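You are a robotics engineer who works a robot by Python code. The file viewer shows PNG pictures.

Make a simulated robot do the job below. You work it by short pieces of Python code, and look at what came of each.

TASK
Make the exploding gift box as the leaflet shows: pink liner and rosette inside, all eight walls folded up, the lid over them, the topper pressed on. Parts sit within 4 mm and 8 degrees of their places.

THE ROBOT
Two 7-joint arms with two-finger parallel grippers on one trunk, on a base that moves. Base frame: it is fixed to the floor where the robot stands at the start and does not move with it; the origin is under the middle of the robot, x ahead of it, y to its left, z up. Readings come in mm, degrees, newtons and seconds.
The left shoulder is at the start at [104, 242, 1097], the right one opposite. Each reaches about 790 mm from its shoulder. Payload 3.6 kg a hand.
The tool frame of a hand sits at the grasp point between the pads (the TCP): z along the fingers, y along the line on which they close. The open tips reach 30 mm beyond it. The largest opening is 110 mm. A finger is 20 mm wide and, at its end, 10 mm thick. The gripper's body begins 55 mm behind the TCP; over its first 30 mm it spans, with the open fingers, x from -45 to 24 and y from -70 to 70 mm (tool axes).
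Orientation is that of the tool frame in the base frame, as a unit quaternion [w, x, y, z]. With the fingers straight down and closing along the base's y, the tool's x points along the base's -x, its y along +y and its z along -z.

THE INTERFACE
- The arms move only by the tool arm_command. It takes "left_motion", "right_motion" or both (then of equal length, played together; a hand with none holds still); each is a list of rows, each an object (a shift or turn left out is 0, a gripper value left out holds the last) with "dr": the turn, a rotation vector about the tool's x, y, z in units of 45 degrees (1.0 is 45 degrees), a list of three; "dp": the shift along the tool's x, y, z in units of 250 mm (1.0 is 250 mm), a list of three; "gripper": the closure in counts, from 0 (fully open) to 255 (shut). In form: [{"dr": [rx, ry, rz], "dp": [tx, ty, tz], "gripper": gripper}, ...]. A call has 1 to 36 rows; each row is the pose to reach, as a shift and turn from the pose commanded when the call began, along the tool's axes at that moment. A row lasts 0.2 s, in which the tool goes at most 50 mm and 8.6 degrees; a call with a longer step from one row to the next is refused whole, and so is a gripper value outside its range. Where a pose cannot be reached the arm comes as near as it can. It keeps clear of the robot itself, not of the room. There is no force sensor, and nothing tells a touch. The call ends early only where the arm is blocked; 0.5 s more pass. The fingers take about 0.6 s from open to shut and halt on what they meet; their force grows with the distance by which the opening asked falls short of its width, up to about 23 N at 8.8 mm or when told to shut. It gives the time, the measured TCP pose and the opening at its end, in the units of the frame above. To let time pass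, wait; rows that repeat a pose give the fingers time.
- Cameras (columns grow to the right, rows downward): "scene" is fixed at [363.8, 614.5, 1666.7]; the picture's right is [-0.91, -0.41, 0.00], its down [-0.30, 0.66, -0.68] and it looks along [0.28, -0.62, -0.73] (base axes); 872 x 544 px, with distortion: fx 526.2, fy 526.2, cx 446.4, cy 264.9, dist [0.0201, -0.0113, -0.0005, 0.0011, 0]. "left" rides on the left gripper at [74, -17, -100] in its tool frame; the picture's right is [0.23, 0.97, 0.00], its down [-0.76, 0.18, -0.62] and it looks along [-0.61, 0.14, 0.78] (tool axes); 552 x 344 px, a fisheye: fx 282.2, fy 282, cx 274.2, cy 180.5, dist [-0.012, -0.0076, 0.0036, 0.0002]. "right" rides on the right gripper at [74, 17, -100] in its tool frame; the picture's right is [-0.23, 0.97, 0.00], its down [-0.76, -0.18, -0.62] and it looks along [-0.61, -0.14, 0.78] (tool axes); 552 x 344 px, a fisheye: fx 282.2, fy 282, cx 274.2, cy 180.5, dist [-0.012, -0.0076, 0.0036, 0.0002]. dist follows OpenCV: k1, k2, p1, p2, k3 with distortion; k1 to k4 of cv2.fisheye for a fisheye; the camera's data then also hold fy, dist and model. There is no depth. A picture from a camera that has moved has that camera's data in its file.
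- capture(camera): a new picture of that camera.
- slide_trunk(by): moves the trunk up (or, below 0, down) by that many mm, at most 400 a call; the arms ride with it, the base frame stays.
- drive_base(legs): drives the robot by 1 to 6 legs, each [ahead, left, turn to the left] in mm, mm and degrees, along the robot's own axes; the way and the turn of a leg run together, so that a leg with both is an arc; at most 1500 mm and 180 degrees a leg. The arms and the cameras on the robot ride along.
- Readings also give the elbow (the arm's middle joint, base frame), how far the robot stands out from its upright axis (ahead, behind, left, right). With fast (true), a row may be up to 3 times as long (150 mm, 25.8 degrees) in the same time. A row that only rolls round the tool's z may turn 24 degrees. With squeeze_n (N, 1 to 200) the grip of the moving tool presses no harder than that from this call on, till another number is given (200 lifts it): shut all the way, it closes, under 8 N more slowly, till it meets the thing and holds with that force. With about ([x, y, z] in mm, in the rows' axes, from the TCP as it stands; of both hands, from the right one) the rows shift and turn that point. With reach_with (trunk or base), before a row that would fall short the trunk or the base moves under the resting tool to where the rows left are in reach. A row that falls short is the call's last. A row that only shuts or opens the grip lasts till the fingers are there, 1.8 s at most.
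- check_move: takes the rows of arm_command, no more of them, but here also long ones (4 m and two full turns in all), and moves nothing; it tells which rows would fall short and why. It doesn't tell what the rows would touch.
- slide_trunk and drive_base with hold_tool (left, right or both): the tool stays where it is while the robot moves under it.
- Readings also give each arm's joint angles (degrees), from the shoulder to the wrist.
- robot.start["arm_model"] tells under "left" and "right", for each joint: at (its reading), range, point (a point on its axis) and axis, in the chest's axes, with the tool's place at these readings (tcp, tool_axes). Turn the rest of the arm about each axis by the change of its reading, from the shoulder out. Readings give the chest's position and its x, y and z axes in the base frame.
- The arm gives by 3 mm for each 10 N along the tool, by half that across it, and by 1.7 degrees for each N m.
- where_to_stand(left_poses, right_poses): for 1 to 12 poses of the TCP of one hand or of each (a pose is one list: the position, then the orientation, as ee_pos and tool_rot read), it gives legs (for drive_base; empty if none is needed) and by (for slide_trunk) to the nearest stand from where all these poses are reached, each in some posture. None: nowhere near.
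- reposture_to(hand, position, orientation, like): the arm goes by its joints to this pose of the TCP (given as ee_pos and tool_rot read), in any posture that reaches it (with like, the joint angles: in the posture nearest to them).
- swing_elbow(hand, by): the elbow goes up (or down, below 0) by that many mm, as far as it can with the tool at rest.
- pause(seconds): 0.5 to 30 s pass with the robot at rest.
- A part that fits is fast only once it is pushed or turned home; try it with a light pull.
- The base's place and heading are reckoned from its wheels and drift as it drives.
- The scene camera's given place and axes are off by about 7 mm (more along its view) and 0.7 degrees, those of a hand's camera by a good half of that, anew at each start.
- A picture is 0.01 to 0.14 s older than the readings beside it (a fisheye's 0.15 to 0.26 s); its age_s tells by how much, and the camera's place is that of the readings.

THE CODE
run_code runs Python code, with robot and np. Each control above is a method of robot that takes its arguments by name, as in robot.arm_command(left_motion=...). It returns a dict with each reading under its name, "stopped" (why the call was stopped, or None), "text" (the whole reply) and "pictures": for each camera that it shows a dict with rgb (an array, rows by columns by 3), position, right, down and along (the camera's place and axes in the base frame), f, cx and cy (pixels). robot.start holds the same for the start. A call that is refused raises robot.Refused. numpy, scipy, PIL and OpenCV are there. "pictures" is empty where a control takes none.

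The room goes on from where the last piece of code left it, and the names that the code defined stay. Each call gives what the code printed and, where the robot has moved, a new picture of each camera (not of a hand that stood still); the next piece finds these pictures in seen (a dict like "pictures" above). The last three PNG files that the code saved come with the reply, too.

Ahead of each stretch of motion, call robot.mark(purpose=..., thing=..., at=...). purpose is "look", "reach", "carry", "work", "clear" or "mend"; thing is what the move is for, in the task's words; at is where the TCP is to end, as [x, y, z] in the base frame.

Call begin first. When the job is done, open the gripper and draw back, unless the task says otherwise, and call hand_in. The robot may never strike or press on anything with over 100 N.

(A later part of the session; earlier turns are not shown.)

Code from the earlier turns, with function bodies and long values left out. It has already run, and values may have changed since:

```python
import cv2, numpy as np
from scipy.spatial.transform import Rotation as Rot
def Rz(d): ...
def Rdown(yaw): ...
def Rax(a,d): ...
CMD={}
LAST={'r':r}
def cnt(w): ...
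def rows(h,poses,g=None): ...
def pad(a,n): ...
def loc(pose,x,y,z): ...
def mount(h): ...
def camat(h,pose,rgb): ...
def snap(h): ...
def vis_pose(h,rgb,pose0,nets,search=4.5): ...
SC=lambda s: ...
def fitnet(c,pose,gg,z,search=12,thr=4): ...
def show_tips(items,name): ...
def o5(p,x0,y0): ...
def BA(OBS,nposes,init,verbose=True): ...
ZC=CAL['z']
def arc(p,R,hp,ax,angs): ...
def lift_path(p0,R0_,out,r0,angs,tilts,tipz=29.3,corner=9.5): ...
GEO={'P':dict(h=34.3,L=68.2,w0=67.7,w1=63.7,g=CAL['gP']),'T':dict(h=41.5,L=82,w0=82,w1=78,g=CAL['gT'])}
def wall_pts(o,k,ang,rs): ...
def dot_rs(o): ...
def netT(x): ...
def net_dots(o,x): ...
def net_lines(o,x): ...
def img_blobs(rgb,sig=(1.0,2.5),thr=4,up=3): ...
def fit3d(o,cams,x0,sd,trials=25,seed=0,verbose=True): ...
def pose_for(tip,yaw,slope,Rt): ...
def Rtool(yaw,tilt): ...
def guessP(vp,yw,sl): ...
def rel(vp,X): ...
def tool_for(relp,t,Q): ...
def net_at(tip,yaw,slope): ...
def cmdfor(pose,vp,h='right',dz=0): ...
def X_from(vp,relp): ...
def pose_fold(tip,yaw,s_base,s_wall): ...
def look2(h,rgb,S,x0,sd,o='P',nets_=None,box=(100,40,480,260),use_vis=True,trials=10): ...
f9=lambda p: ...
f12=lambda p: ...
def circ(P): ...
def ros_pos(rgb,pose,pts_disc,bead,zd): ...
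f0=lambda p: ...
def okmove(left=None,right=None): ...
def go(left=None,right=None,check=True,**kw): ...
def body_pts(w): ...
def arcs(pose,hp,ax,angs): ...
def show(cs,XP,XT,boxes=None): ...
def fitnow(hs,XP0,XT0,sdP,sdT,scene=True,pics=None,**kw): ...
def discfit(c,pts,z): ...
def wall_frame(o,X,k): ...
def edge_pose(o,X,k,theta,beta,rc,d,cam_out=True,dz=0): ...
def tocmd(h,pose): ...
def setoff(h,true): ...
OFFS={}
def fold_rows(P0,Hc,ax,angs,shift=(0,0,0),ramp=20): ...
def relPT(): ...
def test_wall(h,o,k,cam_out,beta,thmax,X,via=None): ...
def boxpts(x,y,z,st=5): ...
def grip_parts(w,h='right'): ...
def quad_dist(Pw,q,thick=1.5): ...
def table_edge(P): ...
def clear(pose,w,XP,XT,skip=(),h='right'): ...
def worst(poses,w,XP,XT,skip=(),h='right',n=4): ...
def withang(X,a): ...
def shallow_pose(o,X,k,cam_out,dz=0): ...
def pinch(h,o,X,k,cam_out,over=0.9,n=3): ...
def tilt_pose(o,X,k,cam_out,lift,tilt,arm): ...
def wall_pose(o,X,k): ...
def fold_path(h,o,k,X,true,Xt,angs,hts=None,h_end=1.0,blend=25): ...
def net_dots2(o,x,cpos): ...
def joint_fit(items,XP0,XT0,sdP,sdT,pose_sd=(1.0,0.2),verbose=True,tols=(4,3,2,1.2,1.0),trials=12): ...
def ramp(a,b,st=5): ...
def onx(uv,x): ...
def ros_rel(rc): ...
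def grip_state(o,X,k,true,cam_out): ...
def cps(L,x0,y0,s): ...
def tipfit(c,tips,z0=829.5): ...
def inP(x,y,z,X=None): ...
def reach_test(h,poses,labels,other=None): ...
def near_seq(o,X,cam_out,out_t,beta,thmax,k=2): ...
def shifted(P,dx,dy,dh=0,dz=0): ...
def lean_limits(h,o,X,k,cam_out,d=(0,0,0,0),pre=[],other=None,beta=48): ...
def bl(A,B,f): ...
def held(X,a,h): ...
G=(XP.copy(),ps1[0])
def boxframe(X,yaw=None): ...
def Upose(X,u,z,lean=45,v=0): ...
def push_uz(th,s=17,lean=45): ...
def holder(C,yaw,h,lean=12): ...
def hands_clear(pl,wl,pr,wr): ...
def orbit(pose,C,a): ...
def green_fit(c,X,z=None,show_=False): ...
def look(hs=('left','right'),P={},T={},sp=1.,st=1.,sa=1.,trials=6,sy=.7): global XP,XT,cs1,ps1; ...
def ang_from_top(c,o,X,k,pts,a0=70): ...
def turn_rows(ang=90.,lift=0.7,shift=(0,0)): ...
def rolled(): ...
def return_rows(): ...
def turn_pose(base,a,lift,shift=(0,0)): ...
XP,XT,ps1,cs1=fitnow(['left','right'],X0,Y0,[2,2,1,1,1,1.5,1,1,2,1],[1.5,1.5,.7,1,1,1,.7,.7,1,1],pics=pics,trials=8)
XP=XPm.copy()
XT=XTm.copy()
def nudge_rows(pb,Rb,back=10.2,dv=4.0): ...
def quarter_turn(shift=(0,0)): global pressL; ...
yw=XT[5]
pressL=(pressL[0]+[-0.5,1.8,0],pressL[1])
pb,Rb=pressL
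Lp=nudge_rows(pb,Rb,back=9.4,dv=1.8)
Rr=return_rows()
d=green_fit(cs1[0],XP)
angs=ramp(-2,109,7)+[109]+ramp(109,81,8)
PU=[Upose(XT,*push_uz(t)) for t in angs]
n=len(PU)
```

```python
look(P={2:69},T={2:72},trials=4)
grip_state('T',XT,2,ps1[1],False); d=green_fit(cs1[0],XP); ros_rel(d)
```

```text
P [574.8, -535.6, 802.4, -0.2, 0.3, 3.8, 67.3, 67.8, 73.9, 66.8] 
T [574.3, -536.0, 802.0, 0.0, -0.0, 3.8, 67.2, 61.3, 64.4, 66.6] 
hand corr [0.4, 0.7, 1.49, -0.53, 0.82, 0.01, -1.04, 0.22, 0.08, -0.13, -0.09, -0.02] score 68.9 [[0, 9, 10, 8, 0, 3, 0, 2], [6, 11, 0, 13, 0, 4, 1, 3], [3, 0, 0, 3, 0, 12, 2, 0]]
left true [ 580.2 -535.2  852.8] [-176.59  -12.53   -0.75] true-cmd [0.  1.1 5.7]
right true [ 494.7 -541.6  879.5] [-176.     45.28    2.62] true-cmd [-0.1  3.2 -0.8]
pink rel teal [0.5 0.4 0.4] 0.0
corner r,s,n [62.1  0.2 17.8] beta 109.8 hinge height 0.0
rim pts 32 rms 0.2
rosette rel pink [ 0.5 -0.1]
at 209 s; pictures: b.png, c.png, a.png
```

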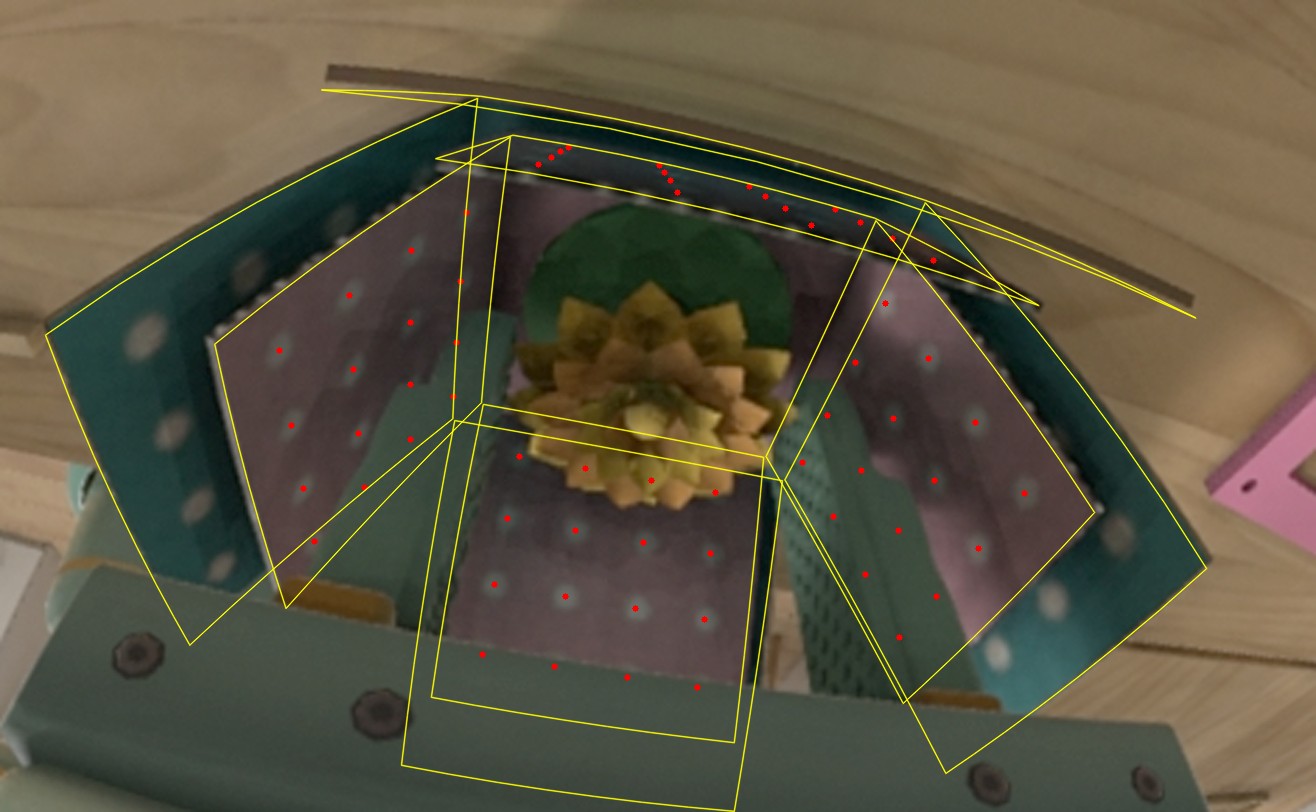

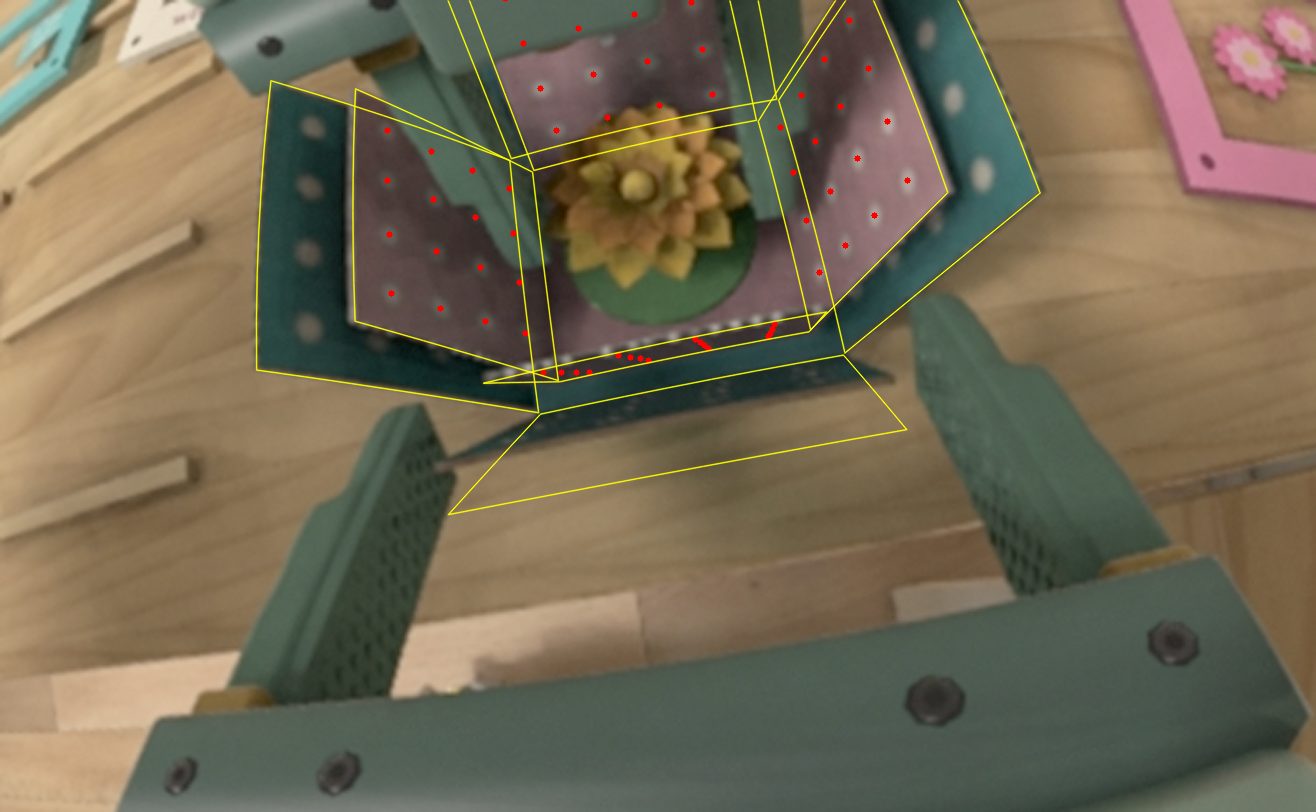

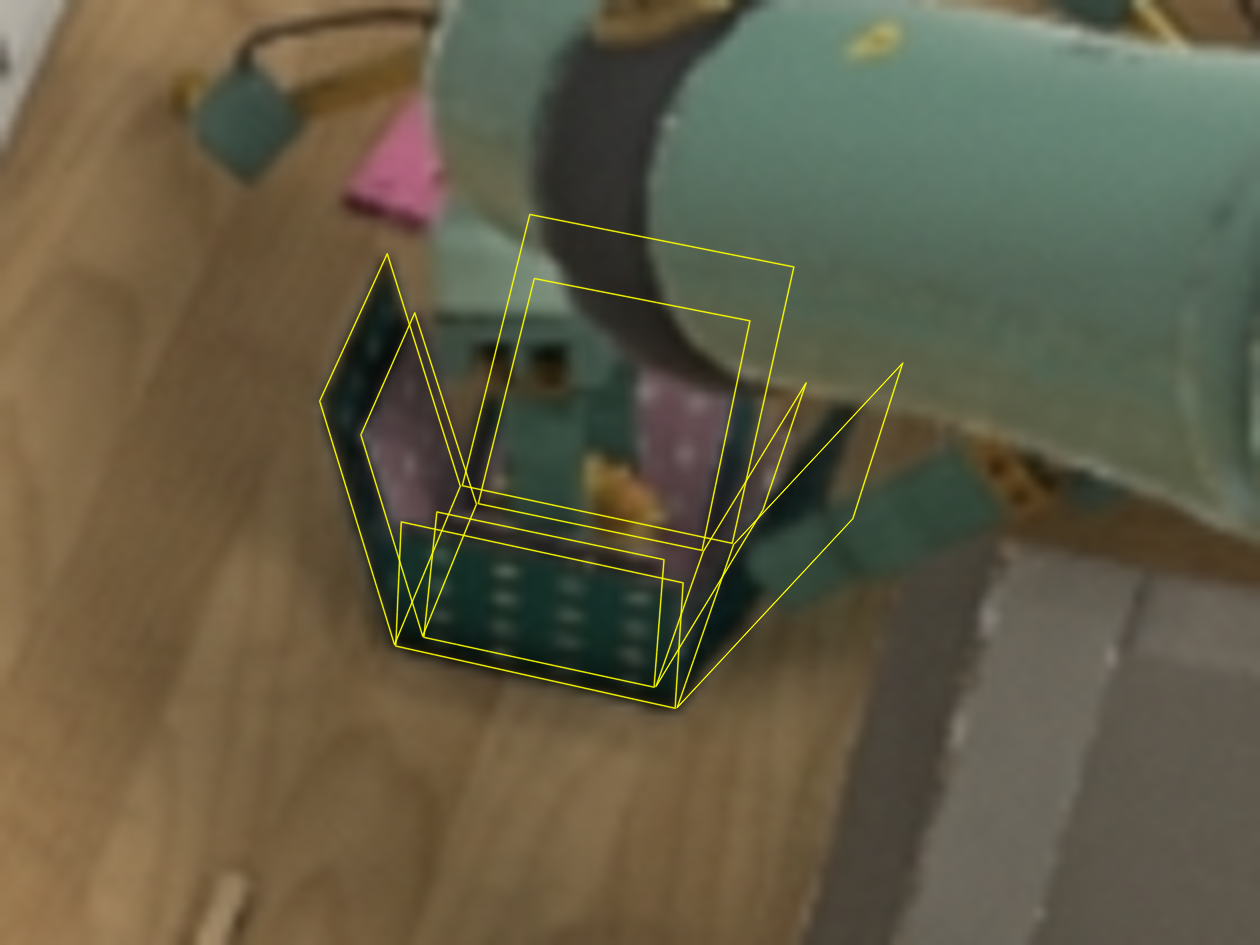

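```python
XT[8]=ang_from_top(cs1[1],'T',XT,2,cps([(470,461),(660,418),(880,379)],40,0,2.8))
def chestT(r): return np.array(r['chest position'],float),np.array(r['chest axes'],float).T
Ccur=chestT(LAST['r']); C0=(np.array([252.1,-318.8,1106.2]),np.array([[0.9234,-0.3077,-0.2295],[0.3162,0.9487,-0.0001],[0.2177,-0.0725,0.9733]]).T)
def emul(P,Cn):
    Q=Rot.from_matrix(Ccur[1]@Cn[1].T).as_matrix(); return [(Ccur[0]+Q@(p-Cn[0]),Q@R) for p,R in P]
def gpose(X,v,z,lean=60,du=0):
    """right hand from the right side, closing along u; upper fingertip corner at (v,z)"""
    return orbit(Upose(X,v,z,lean,v=-du),X,90)
def top_pose(C,yaw,ztip,lean=0,du=0,dv=0):
    """left hand from above, closing along v; lean>0 leans away from the robot; middle of the fingertips at height ztip"""
    Q=Rz(yaw); R=Rax(Q[:,1],lean)@Rdown(180+yaw); return np.array([C[0],C[1],ztip])+Q@[du,dv,0]-R[:,2]*29.3,R
print(gpose(XT,-22,44,du=8)[0], gpose(XT,-22,44)[1][:,2])
LID=np.array([950,-212.]); TOP=np.array([920,-372.])
Rr=[gpose(XT,-52,64,45),gpose(XT,-80,90,45),gpose(XT,-60,36,60),gpose(XT,-36,22,60),gpose(XT,-22,44,60)]
for ln in (-12,-18,-24):
    Ls=[holder(XT[:2],4,46),holder(XT[:2],4,21),top_pose(XT,4,905,0),top_pose(XT,4,875,ln,dv=20),top_pose(XT,4,875,ln,dv=-20),top_pose(XT,4,920,ln),top_pose(LID,0,900,ln),top_pose(LID,0,805,ln),top_pose(XT,4,920,ln),top_pose(XT,4,865,ln),top_pose(TOP,0,900,ln),top_pose(TOP,0,808,ln)]
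    print(ln,reach_test('left',emul(Ls,C0),'h46 h21 out hook0 hook1 up lidup lid over place topup top'.split(),other=[tocmd('right',p) for p in emul(Rr,C0)]))
```

```text
T 2 [71.] [ 0.8 -0.6 -0.1]
[ 585.73316739 -587.50224845  852.40249265] [-0.05719853  0.86413444 -0.5       ]
-12 (['h46', 'h21', 'out', 'hook0', 'hook1', 'up', 'lidup', 'lid', 'over', 'place', 'topup', 'top'], 'right hand would fall short: row 1, 2, 3, 4, 5, 6, 7, 8, 9, 10, 11, 12 (row 1: joint 3 at its end (1 is at the shoulder); short by 103.0 mm and 43.0 degrees; the last pose is in reach with the trunk moved by -50.0 mm; with reach_with the robot looks for a place from which the rows are in reach)')
-18 (['h46', 'h21', 'out', 'hook0', 'hook1', 'up', 'lidup', 'lid', 'over', 'place', 'topup', 'top'], 'right hand would fall short: row 1, 2, 3, 4, 5, 6, 7, 8, 9, 10, 11, 12 (row 1: joint 3 at its end (1 is at the shoulder); short by 103.0 mm and 43.0 degrees; the last pose is in reach with the trunk moved by -50.0 mm; with reach_with the robot looks for a place from which the rows are in reach)')
-24 (['h46', 'h21', 'out', 'hook0', 'hook1', 'up', 'lidup', 'lid', 'over', 'place', 'topup', 'top'], 'right hand would fall short: row 1, 2, 3, 4, 5, 6, 7, 8, 9, 10, 11, 12 (row 1: joint 3 at its end (1 is at the shoulder); short by 103.0 mm and 43.0 degrees; the last pose is in reach with the trunk moved by -50.0 mm; with reach_with the robot looks for a place from which the rows are in reach)')
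at 209 s; pictures: scene
```

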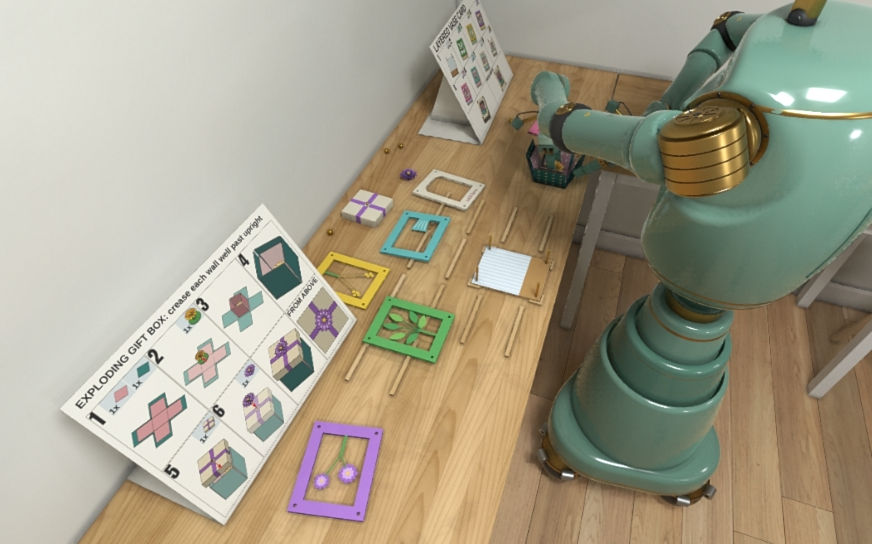

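```python
print(XP.round(1), XT.round(1))
print(CMD['left'][0].round(1), CMD['right'][0].round(1))
from PIL import Image
for h in ['left','right','scene']:
    c=snap(h)
    im=c['rgb'] if isinstance(c,dict) else None
    Image.fromarray(im).resize((im.shape[1]*2,im.shape[0]*2),Image.LANCZOS).save(f'/tmp/{h}.png')
```

```text
[ 574.8 -535.6  802.4   -0.2    0.3    3.8   67.3   67.8   73.9   66.8] [ 574.3 -536.   802.     0.    -0.     3.8   67.2   61.3   71.    66.6]
[ 580.2 -536.3  847.1] [ 494.8 -544.8  880.3]
at 209 s; pictures: left.png, right.png, scene.png
```

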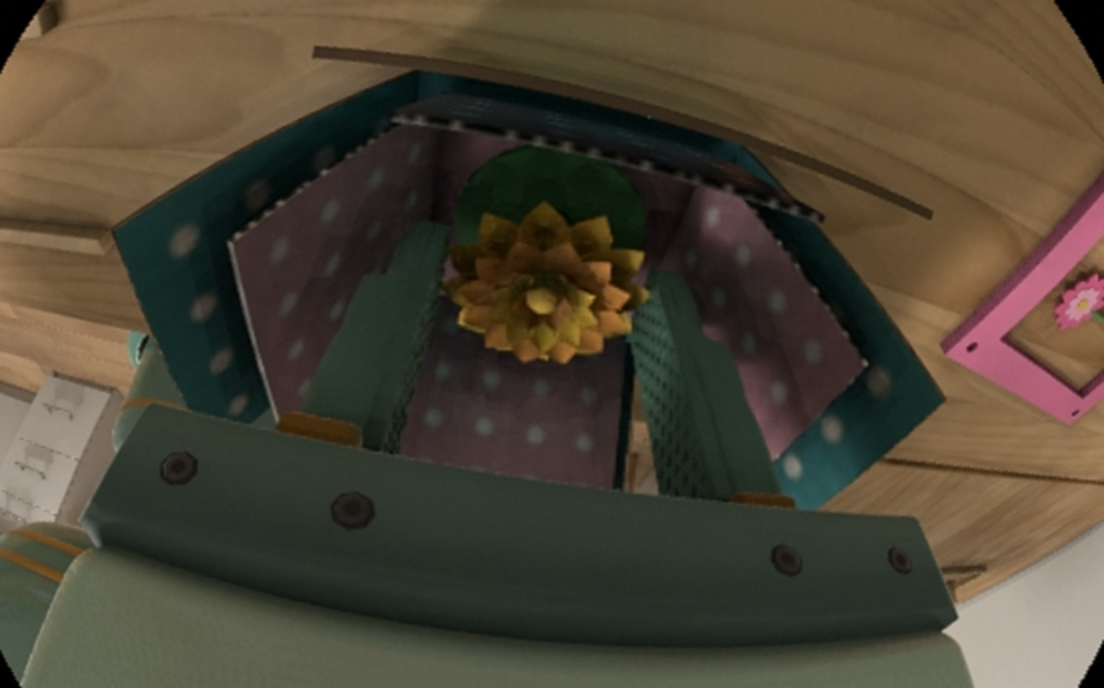

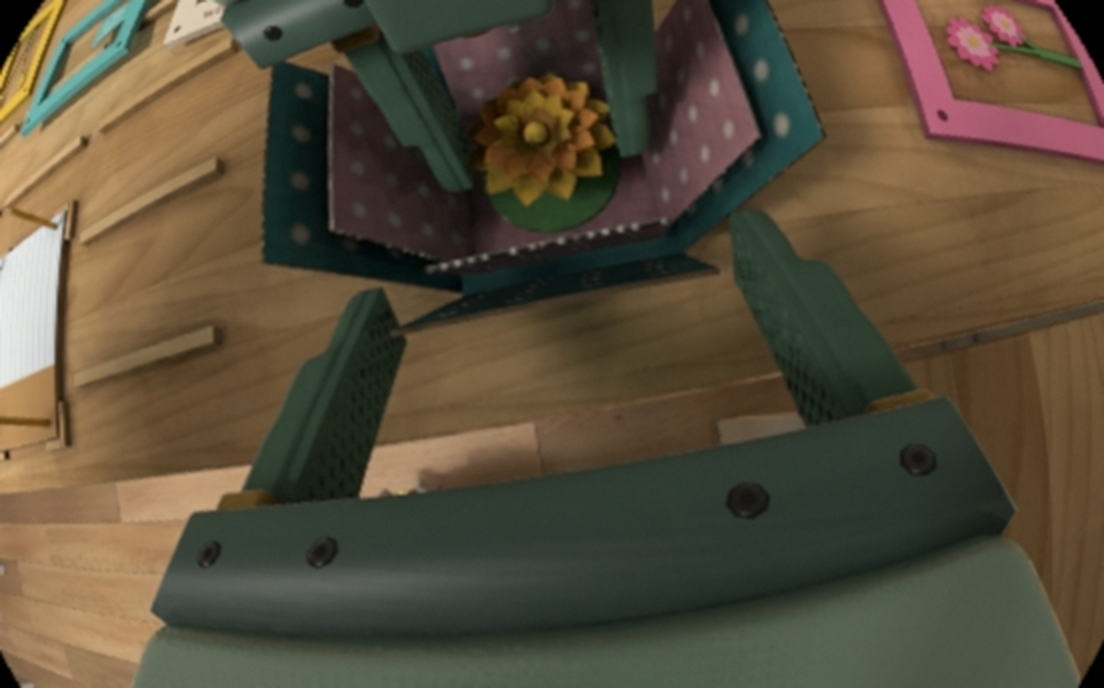

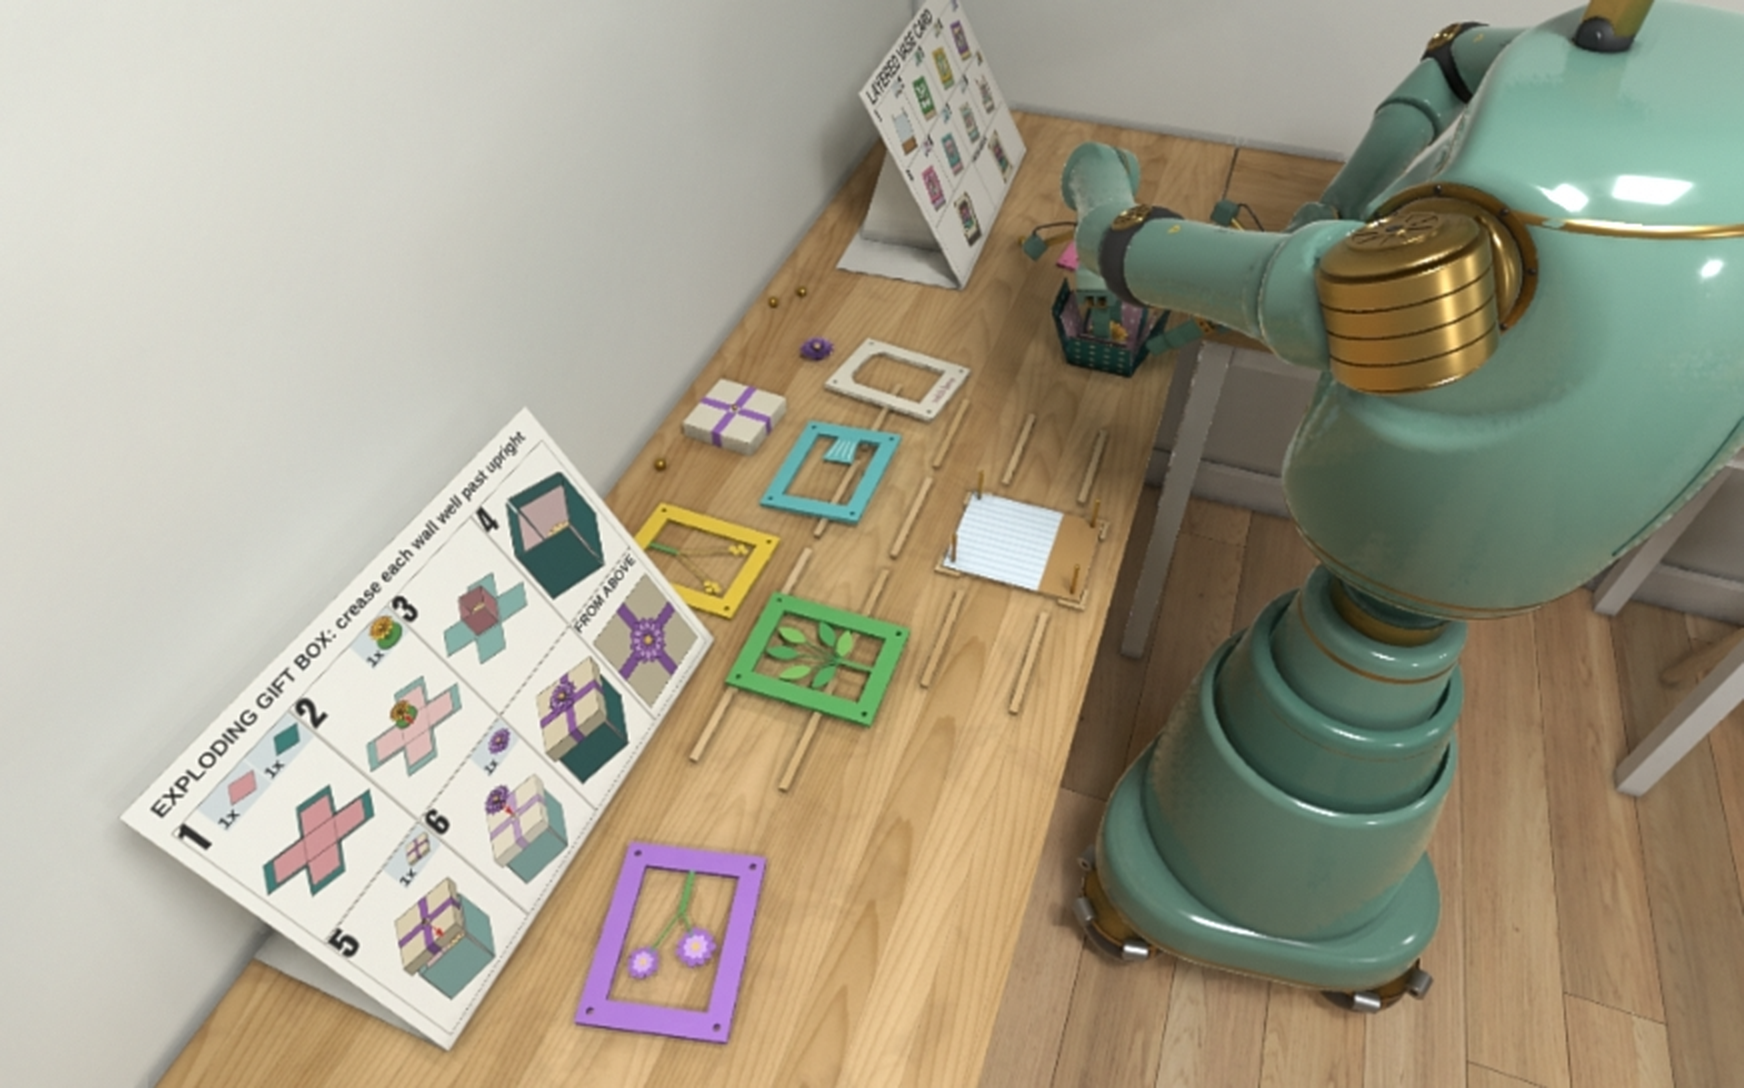

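```python
r=quarter_turn(shift=(-0.5,-1.5))
rolled()
print(XP.round(1),XT.round(1))
look(sp=4,st=2,sa=2.5,trials=8,sy=2)
print(XP.round(1),XT.round(1))
```

```text
left t 214.6 pos [ 580.3 -535.8  877.8] err [0.1 0.5 2.7] rot err [-0.  -0.2 -0.2] w 50.8 q [69.9, -14.6, -81.1, 42.2, -138.1, 101.7, 45.8] elb [523.3, -267.2, 1118.1]
right t 214.6 pos [ 581.7 -618.5  878. ] err [ 1.6  0.8 -2.3] rot err [ 0. -0. -0.] w 77.7 q [87.2, 32.6, -124.6, 63.6, -43.1, 70.8, -135.6] elb [360.5, -766.0, 1184.1]
[ 574.8 -535.6  802.4   -0.2    0.3    3.8   66.8   67.3   67.8   73.9] [ 574.3 -536.   802.     0.    -0.     3.8   66.6   67.2   61.3   71. ]
P [579.9, -534.1, 802.7, -0.2, 0.2, 4.0, 67.0, 68.4, 67.7, 74.7] 
T [574.6, -534.5, 802.0, 0.0, -0.0, 4.5, 66.0, 67.8, 61.4, 68.4] 
hand corr [-0.43, -0.28, 0.66, -0.17, 0.44, 0.07, -0.93, 0.53, 1.07, 0.01, 0.03, -0.29] score 73.8 [[0, 16, 8, 12, 0, 4, 4, 2], [10, 1, 14, 0, 2, 0, 6, 0], [5, 0, 0, 1, 0, 13, 0, 0]]
left true [ 580.4 -534.9  878.5] [-176.51  -12.15   -0.53] true-cmd [0.2 1.5 3.4]
right true [ 580.1 -617.2  880.1] [-85.7   -2.96  44.96] true-cmd [-0.   2.2 -0.2]
pink rel teal [5.3 0.  0.8] -0.5
[ 579.9 -534.1  802.7   -0.2    0.2    4.    67.    68.4   67.7   74.7] [ 574.6 -534.5  802.     0.    -0.     4.5   66.    67.8   61.4   68.4]
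at 215 s; pictures: scene, right, left, b.png, c.png, a.png
```

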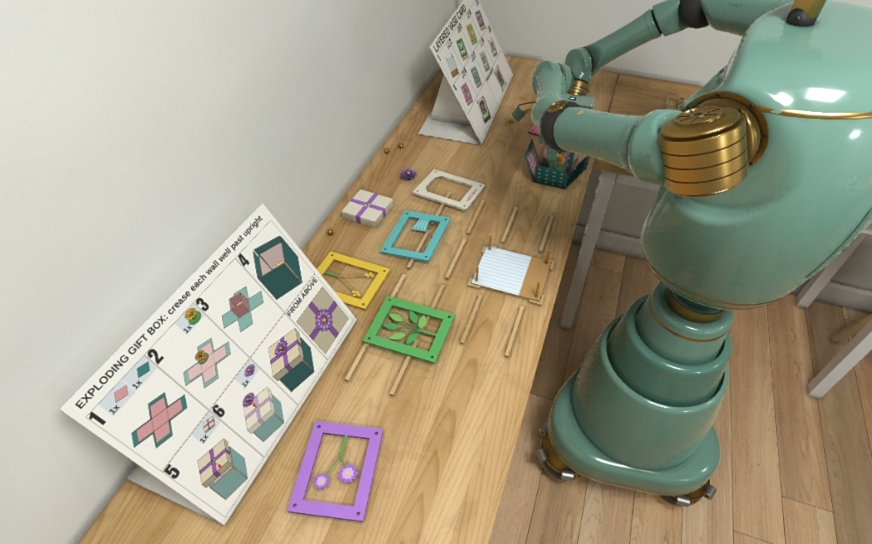

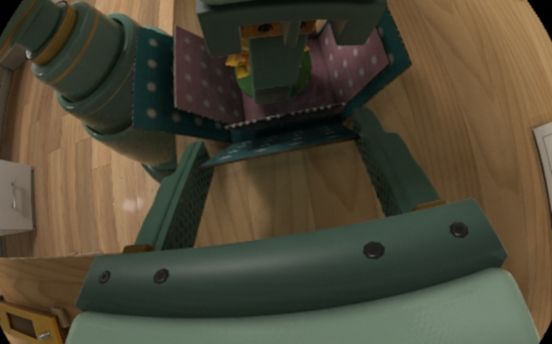

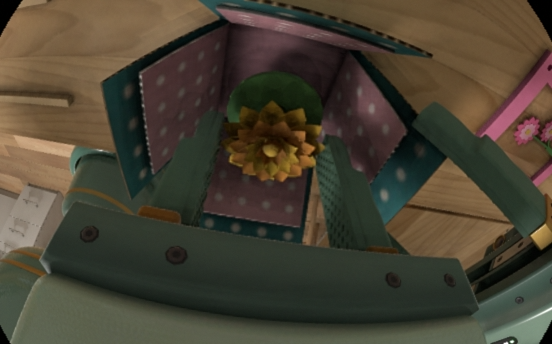

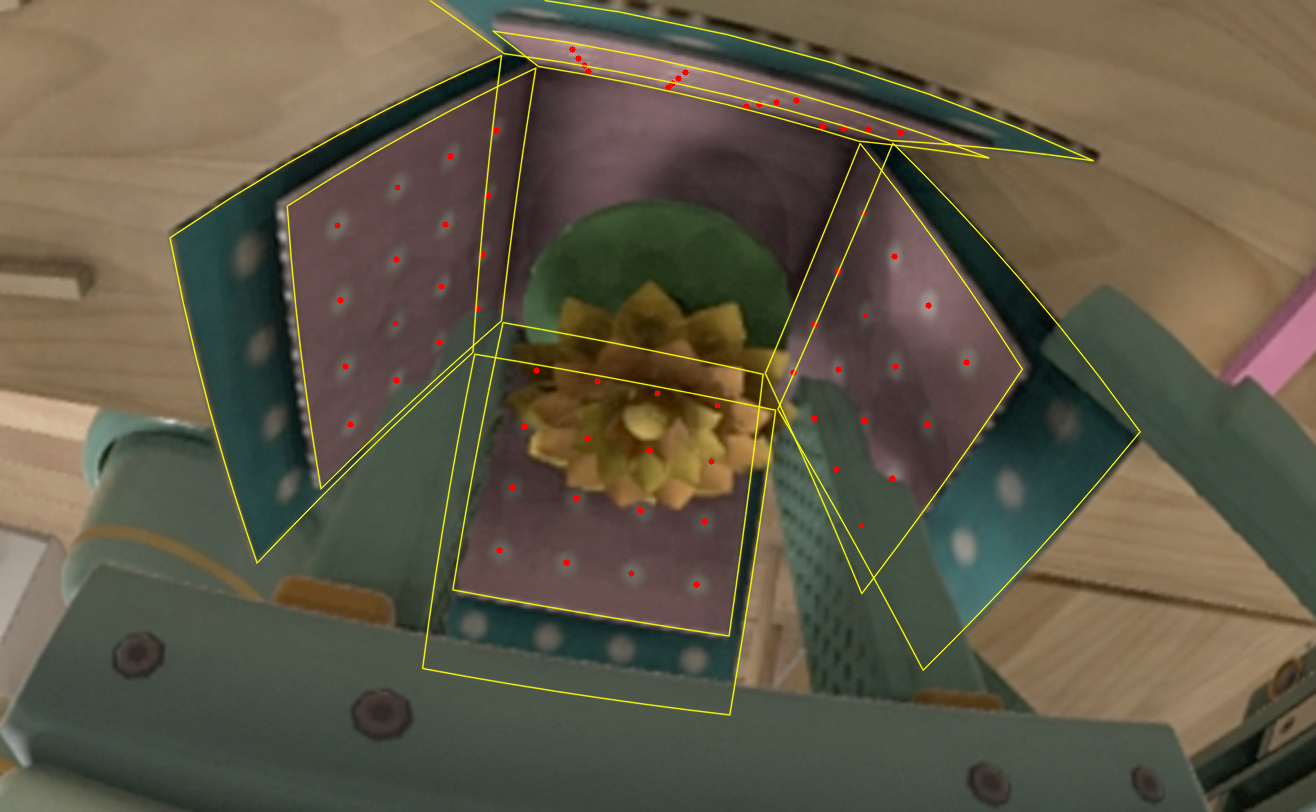

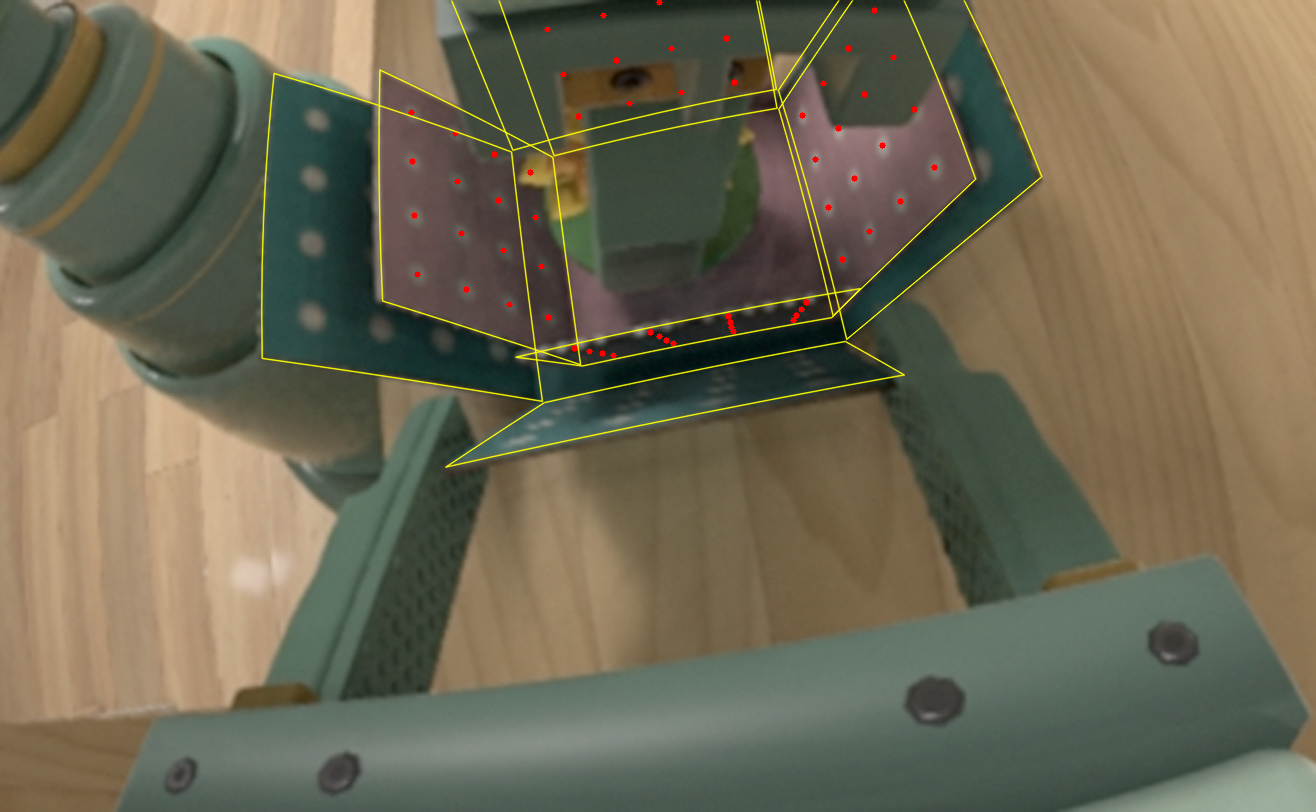

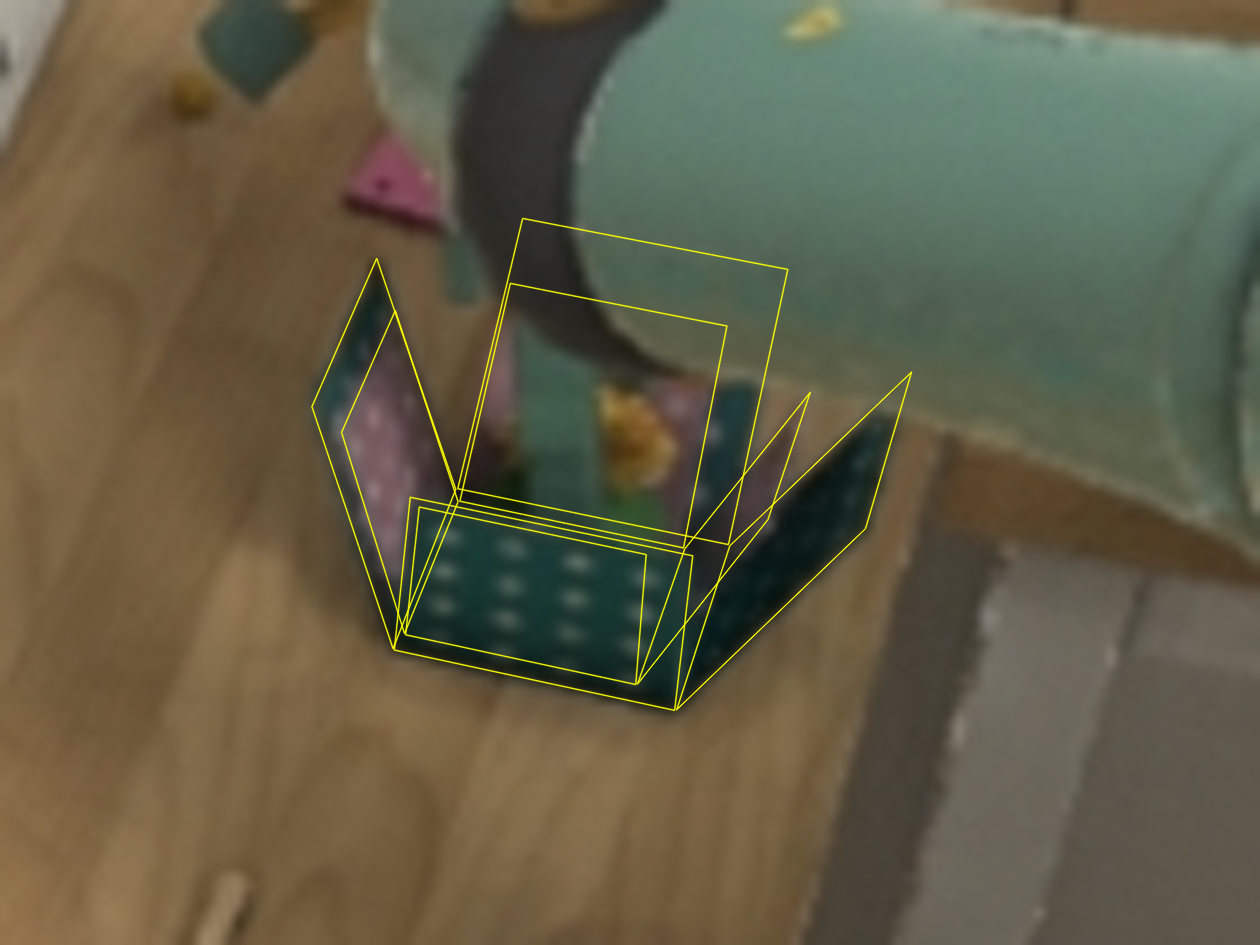

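```python
setoff('left',ps1[0]); setoff('right',ps1[1])
print(C0,Ccur)
print(LAST['r']['text'][-1500:])
C,Q,yaw=boxframe(XT); print(C,yaw)
def rt2(L,R,Cn,labels):
    n=max(len(L),len(R)); L=pad(L,n); R=pad(R,n)
    kw=dict(left_motion=rows('left',emul(L,Cn)),right_motion=rows('right',emul(R,Cn)))
    t=robot.check_move(**kw)['text']; return t[:600]
L0=[CMD['left']]; R0=[CMD['right']]
G=[gpose(XT,-75,35),gpose(XT,-37,21),gpose(XT,-22,44),gpose(XT,-22,44,du=8)]
print(rt2(L0+[holder(C,yaw,21.5)]*4,R0+G,C0,None))
Lt=[top_pose(C,yaw,900,lean=0),top_pose(C,yaw,880,lean=-20),top_pose(C,yaw,860,lean=-20),top_pose(C,yaw,960,lean=-20)]
print(rt2(L0+[holder(C,yaw,21.5)]*4+Lt,R0+G[:3],C0,None))
for ln in (-10,-15,-20,-25):
    Ll=[top_pose((760,-380),yaw,960,lean=ln),top_pose(LID,0,900,lean=ln),top_pose(LID,0,806,lean=ln),top_pose(LID,0,900,lean=ln),top_pose(C,yaw,920,lean=ln),top_pose(C,yaw,868,lean=ln)]
    print(ln,rt2(L0+[holder(C,yaw,21.5)]*4+Lt+Ll,R0+G[:3],C0,None))
```

```text
off left [0.2 1.5 3.4] [-0.18  0.26 -0.14]
off right [-0.   2.2 -0.2] [ 0.02 -0.01 -0.32]
(array([ 252.1, -318.8, 1106.2]), array([[ 0.9234,  0.3162,  0.2177],
       [-0.3077,  0.9487, -0.0725],
       [-0.2295, -0.0001,  0.9733]])) (array([ 206.9, -304.9, 1246.4]), array([[ 0.944 ,  0.3161,  0.0945],
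       [-0.3146,  0.9487, -0.0314],
       [-0.0995, -0.0001,  0.995 ]]))
time: 214.6
left_ee_pos: [580.3, -535.8, 877.8]
left_tool_rot: [0.0, 0.994, 0.03, -0.102]
left_width: 50.8
left_joint angles: [69.9, -14.6, -81.1, 42.2, -138.1, 101.7, 45.8]
left_elbow: [523.3, -267.2, 1118.1]
right_ee_pos: [581.7, -618.5, 878.0]
right_tool_rot: [-0.281, 0.626, 0.679, 0.261]
right_width: 77.7
right_joint angles: [87.2, 32.6, -124.6, 63.6, -43.1, 70.8, -135.6]
right_elbow: [360.5, -766.0, 1184.1]
left joints allow a turn about the tool's z of: [220.0, -130.0]
right joints allow a turn about the tool's z of: [320.0, -40.0]
trunk travel left (down, up): [-359.0, 404.0]
robot x, y, heading: [173.2, -297.4, -18.5]
stands out: [601.0, 290.0, 307.0, 466.0]
chest position: [208.3, -304.7, 1245.6]
chest axes: [[0.9439, -0.3145, -0.1004], [0.3161, 0.9487, 0.0001], [0.0952, -0.0318, 0.9949]]
[ 574.64662196 -534.52811439  801.97973398] 4.47793436143165
Traceback (most recent call last):
  File "code178", line 10, in <module>
    G=[gpose(XT,-75,35),gpose(XT,-37,21),gpose(XT,-22,44),gpose(XT,-22,44,du=8)]
       ~~~~~^^^^^^^^^^^
  File "code174", line 8, in gpose
    return orbit(Upose(X,v,z,lean,v=-du),X,90)
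                 ~~~~~^^^^^^^^^^^^^^^^^^
  File "code134", line 11, in Upose
    C,Q,yaw=boxframe(X); R=Rax(Q[:,1],-lean)@Rdown(180+yaw)
                                             ~~~~~^^^^^^^^^
  File "code6", line 32, in Rdown
    def Rdown(yaw): return Rz(yaw)@R0
                           ~~~~~~~^~~
ValueError: setting an array element with a sequence. The requested array has an inhomogeneous shape after 3 dimensions. The detected shape was (1, 2, 3) + inhomogeneous part.
at 215 s; pictures: none, as the robot has not moved
```

```python
R0=np.diag([-1.,1.,-1.])
import types
def uses(name):
    out=[]
    def names(co):
        s=set(co.co_names)
        for c in co.co_consts:
            if isinstance(c,types.CodeType): s|=names(c)
        return s
    for k,v in list(globals().items()):
        if isinstance(v,types.FunctionType) and v.__code__.co_filename.startswith('code') and name in names(v.__code__): out.append(k)
    return out
for n_ in ['L0','R0','C','Q','yaw','G','f','h','c','im','r','Lt','Ll','ln']: print(n_,uses(n_))
print(holder(C,yaw,21.5)[1].round(2)); print(CMD['left'][1].round(2))
La=[CMD['left']]; Ra=[CMD['right']]
Gp=[gpose(XT,-75,35),gpose(XT,-37,21),gpose(XT,-22,44),gpose(XT,-22,44,du=8)]
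print(rt2(La+[holder(C,yaw,21.5)]*4,Ra+Gp,C0,None))
Lt=[top_pose(C,yaw,900,lean=0),top_pose(C,yaw,880,lean=-20),top_pose(C,yaw,860,lean=-20),top_pose(C,yaw,960,lean=-20)]
print(rt2(La+[holder(C,yaw,21.5)]*4+Lt,Ra+Gp[:3],C0,None))
for ln in (-10,-15,-20,-25):
    Ll=[top_pose((760,-380),yaw,960,lean=ln),top_pose(LID,0,900,lean=ln),top_pose(LID,0,806,lean=ln),top_pose(LID,0,900,lean=ln),top_pose(C,yaw,920,lean=ln),top_pose(C,yaw,868,lean=ln)]
    print(ln,rt2(La+[holder(C,yaw,21.5)]*4+Lt+Ll,Ra+Gp[:3],C0,None))
```

```text
L0 []
R0 ['Rdown']
C []
Q []
yaw []
G ['held']
f []
h []
c []
im []
r []
Lt []
Ll []
ln []
[[ 0.98  0.08 -0.21]
 [ 0.08 -1.   -0.02]
 [-0.21 -0.   -0.98]]
[[ 0.98  0.06 -0.21]
 [ 0.06 -1.   -0.01]
 [-0.21 -0.01 -0.98]]
every row is in reach
every row is in reach
-10 every row is in reach
-15 every row is in reach
-20 every row is in reach
-25 every row is in reach
at 215 s; pictures: scene
```

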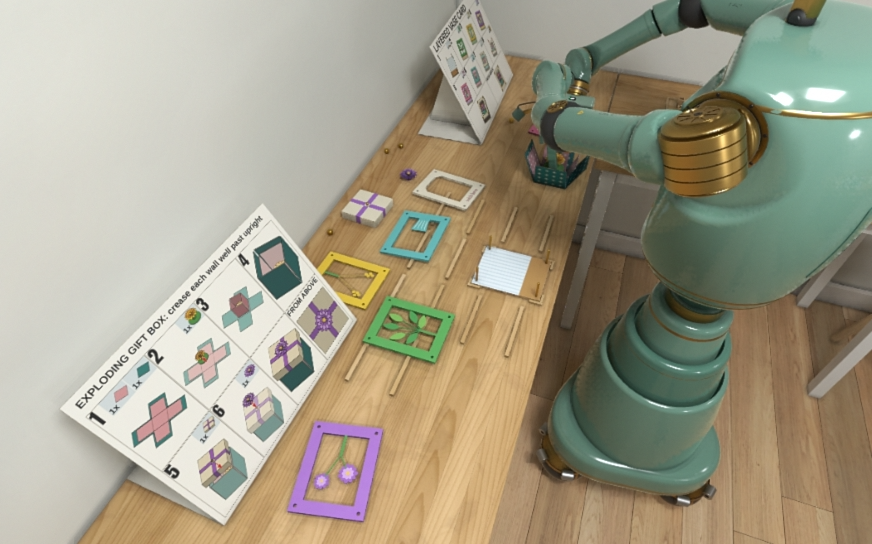

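```python
for ln in (0,-5,-10,-15):
    Ll=[top_pose((760,-380),yaw,960,lean=ln),top_pose(LID,0,900,lean=ln),top_pose(LID,0,806,lean=ln),top_pose(LID,0,900,lean=ln),top_pose(C,yaw,920,lean=ln),top_pose(C,yaw,868,lean=ln)]
    print('lid',ln,rt2(La+[holder(C,yaw,21.5)]*4+Lt+Ll,Ra+Gp[:3],C0,None)[:200])
    Ll=[top_pose((760,-450),yaw,960,lean=ln),top_pose(TOP,0,880,lean=ln),top_pose(TOP,0,803,lean=ln),top_pose(TOP,0,900,lean=ln),top_pose(C,yaw,930,lean=ln),top_pose(C,yaw,888,lean=ln)]
    print('top',ln,rt2(La+[holder(C,yaw,21.5)]*4+Lt+Ll,Ra+Gp[:3],C0,None)[:200])
print(GEO)
```

```text
lid 0 left hand would fall short: row 11, 12, 13 (row 11: the arm is stretched; short by 16.0 mm and 0.0 degrees; another posture of the arm reaches the last pose; with reach_with the robot looks for a plac
top 0 left hand would fall short: row 11, 12, 13, 14 (row 11: the arm is stretched; short by 59.0 mm and 1.0 degrees; another posture of the arm reaches the last pose; with reach_with the robot looks for a 
lid -5 every row is in reach
top -5 left hand would fall short: row 11, 12, 13 (row 11: the arm is stretched; short by 25.0 mm and 1.0 degrees; another posture of the arm reaches the last pose; with reach_with the robot looks for a plac
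lid -10 every row is in reach
top -10 left hand would fall short: row 12 (row 12: the arm is stretched; short by 10.0 mm and 0.0 degrees; another posture of the arm reaches the last pose; with reach_with the robot looks for a place from w
lid -15 every row is in reach
top -15 every row is in reach
{'P': {'h': 34.3, 'L': 68.2, 'w0': 67.7, 'w1': 63.7, 'g': array([45.96091507, 15.25587523])}, 'T': {'h': 41.5, 'L': 82, 'w0': 82, 'w1': 78, 'g': array([55.12757028, 18.48650033])}}
at 215 s; pictures: scene
```

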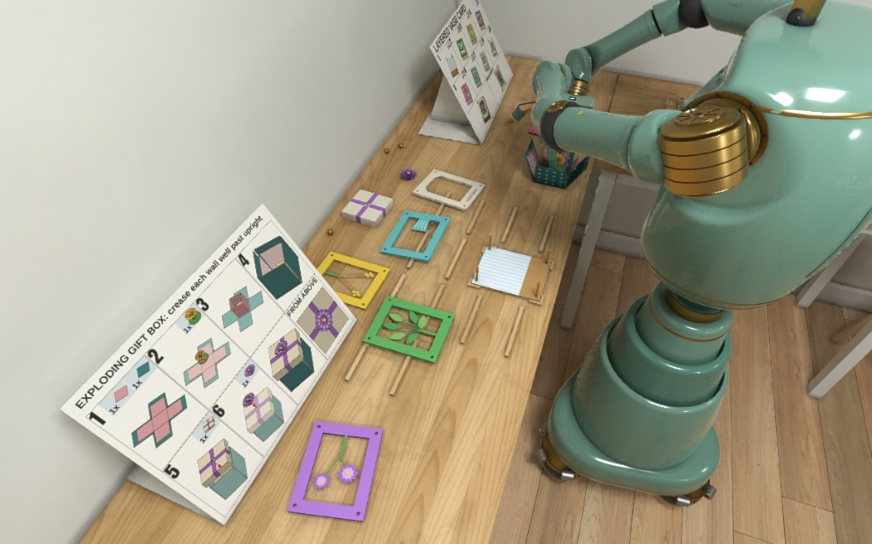

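```python
for ln in (65,70,75):
    Gq=[gpose(XT,-58,42,55),gpose(XT,-50,21),gpose(XT,-37,21),gpose(XT,-22,46,ln),gpose(XT,-22,46,ln,du=8)]
    print(ln,rt2(La+[holder(C,yaw,21.5)],Ra+Gq,C0,None)[:300])
    Xu=XT.copy(); Xu[6]=Xu[8]=89
    print('  R',worst([Gq[3]],86,XP,Xu,skip=[('T',0),('T',2),('P',0),('P',2)],n=6))
    print('  holder',hands_clear(holder(C,yaw,21.5),51,Gq[3],86))
    for ll in (0,-10,-20):
        print('  top',ll,hands_clear(top_pose(C,yaw,ZC+70,lean=ll,dv=-21),110,Gq[3],86))
print(worst([gpose(XT,-58,42,55),gpose(XT,-50,21),gpose(XT,-43,21)],110,XP,XT,n=6))
print(worst([gpose(XT,-37,21)],110,XP,XT,n=6))
pU=CMD['right'][0]+OFFS['right']+CMD['right'][1]@[9.5,0,29.3]; print('U now',(Q.T@(pU-C)).round(1))
```

```text
65 every row is in reach
  R [('finger-T3', (3.1, 0)), ('finger-P3', (5.1, 0)), ('finger-ros', (18.7, 0)), ('body-T3', (25.5, 0)), ('finger-table', (28.2, 0)), ('body-table', (32.2, 0))]
  holder [('Lbody-Rbody', 23.0), ('Lfinger-Rfinger', 26.0), ('Lbody-Rcam', 28.0)]
  top 0 [('Lbody-Rcam', 1.8), ('Lfinger-Rbody', 4.5), ('Lfinger-Rcam', 7.6)]
  top -10 [('Lfinger-Rbody', 2.5), ('Lbody-Rcam', 2.6), ('Lfinger-Rcam', 7.5)]
  top -20 [('Lfinger-Rbody', 1.1), ('Lbody-Rcam', 7.8), ('Lfinger-Rcam', 17.7)]
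70 every row is in reach
  R [('finger-T3', (3.0, 0)), ('finger-P3', (5.0, 0)), ('finger-ros', (18.3, 0)), ('body-table', (23.6, 0)), ('body-T3', (26.2, 0)), ('finger-table', (27.6, 0))]
  holder [('Lfinger-Rfinger', 26.5), ('Lbody-Rbody', 28.9), ('Lbody-Rfinger', 34.4)]
  top 0 [('Lbody-Rcam', 9.7), ('Lfinger-Rbody', 10.3), ('Lfinger-Rcam', 13.6)]
  top -10 [('Lfinger-Rbody', 9.3), ('Lbody-Rcam', 9.9), ('Lfinger-Rcam', 13.5)]
  top -20 [('Lfinger-Rbody', 6.6), ('Lbody-Rcam', 12.8), ('Lfinger-Rcam', 21.6)]
75 every row is in reach
  R [('finger-T3', (2.9, 0)), ('finger-P3', (5.0, 0)), ('body-table', (15.2, 0)), ('finger-ros', (17.9, 0)), ('finger-table', (27.1, 0)), ('body-T3', (27.3, 0))]
  holder [('Lfinger-Rfinger', 27.0), ('Lbody-Rbody', 35.1), ('Lbody-Rfinger', 39.9)]
  top 0 [('Lfinger-Rbody', 13.7), ('Lbody-Rcam', 20.4), ('Lfinger-Rcam', 20.7)]
  top -10 [('Lfinger-Rbody', 13.7), ('Lbody-Rcam', 20.4), ('Lfinger-Rcam', 20.7)]
  top -20 [('Lfinger-Rbody', 13.7), ('Lbody-Rcam', 21.3), ('Lfinger-Rcam', 26.8)]
[('finger-T2', (2.2, 2)), ('finger-T0', (3.1, 2)), ('finger-table', (4.0, 1)), ('finger-P0', (10.4, 2)), ('finger-T3', (14.3, 2)), ('body-table', (16.0, 2))]
[('finger-T2', (0.0, 0)), ('finger-T0', (1.4, 0)), ('finger-table', (4.0, 0)), ('finger-P0', (5.7, 0)), ('finger-T3', (14.2, 0)), ('finger-P2', (15.2, 0))]
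U now [ -1.1 -55.4  64.1]
at 215 s; pictures: scene
```

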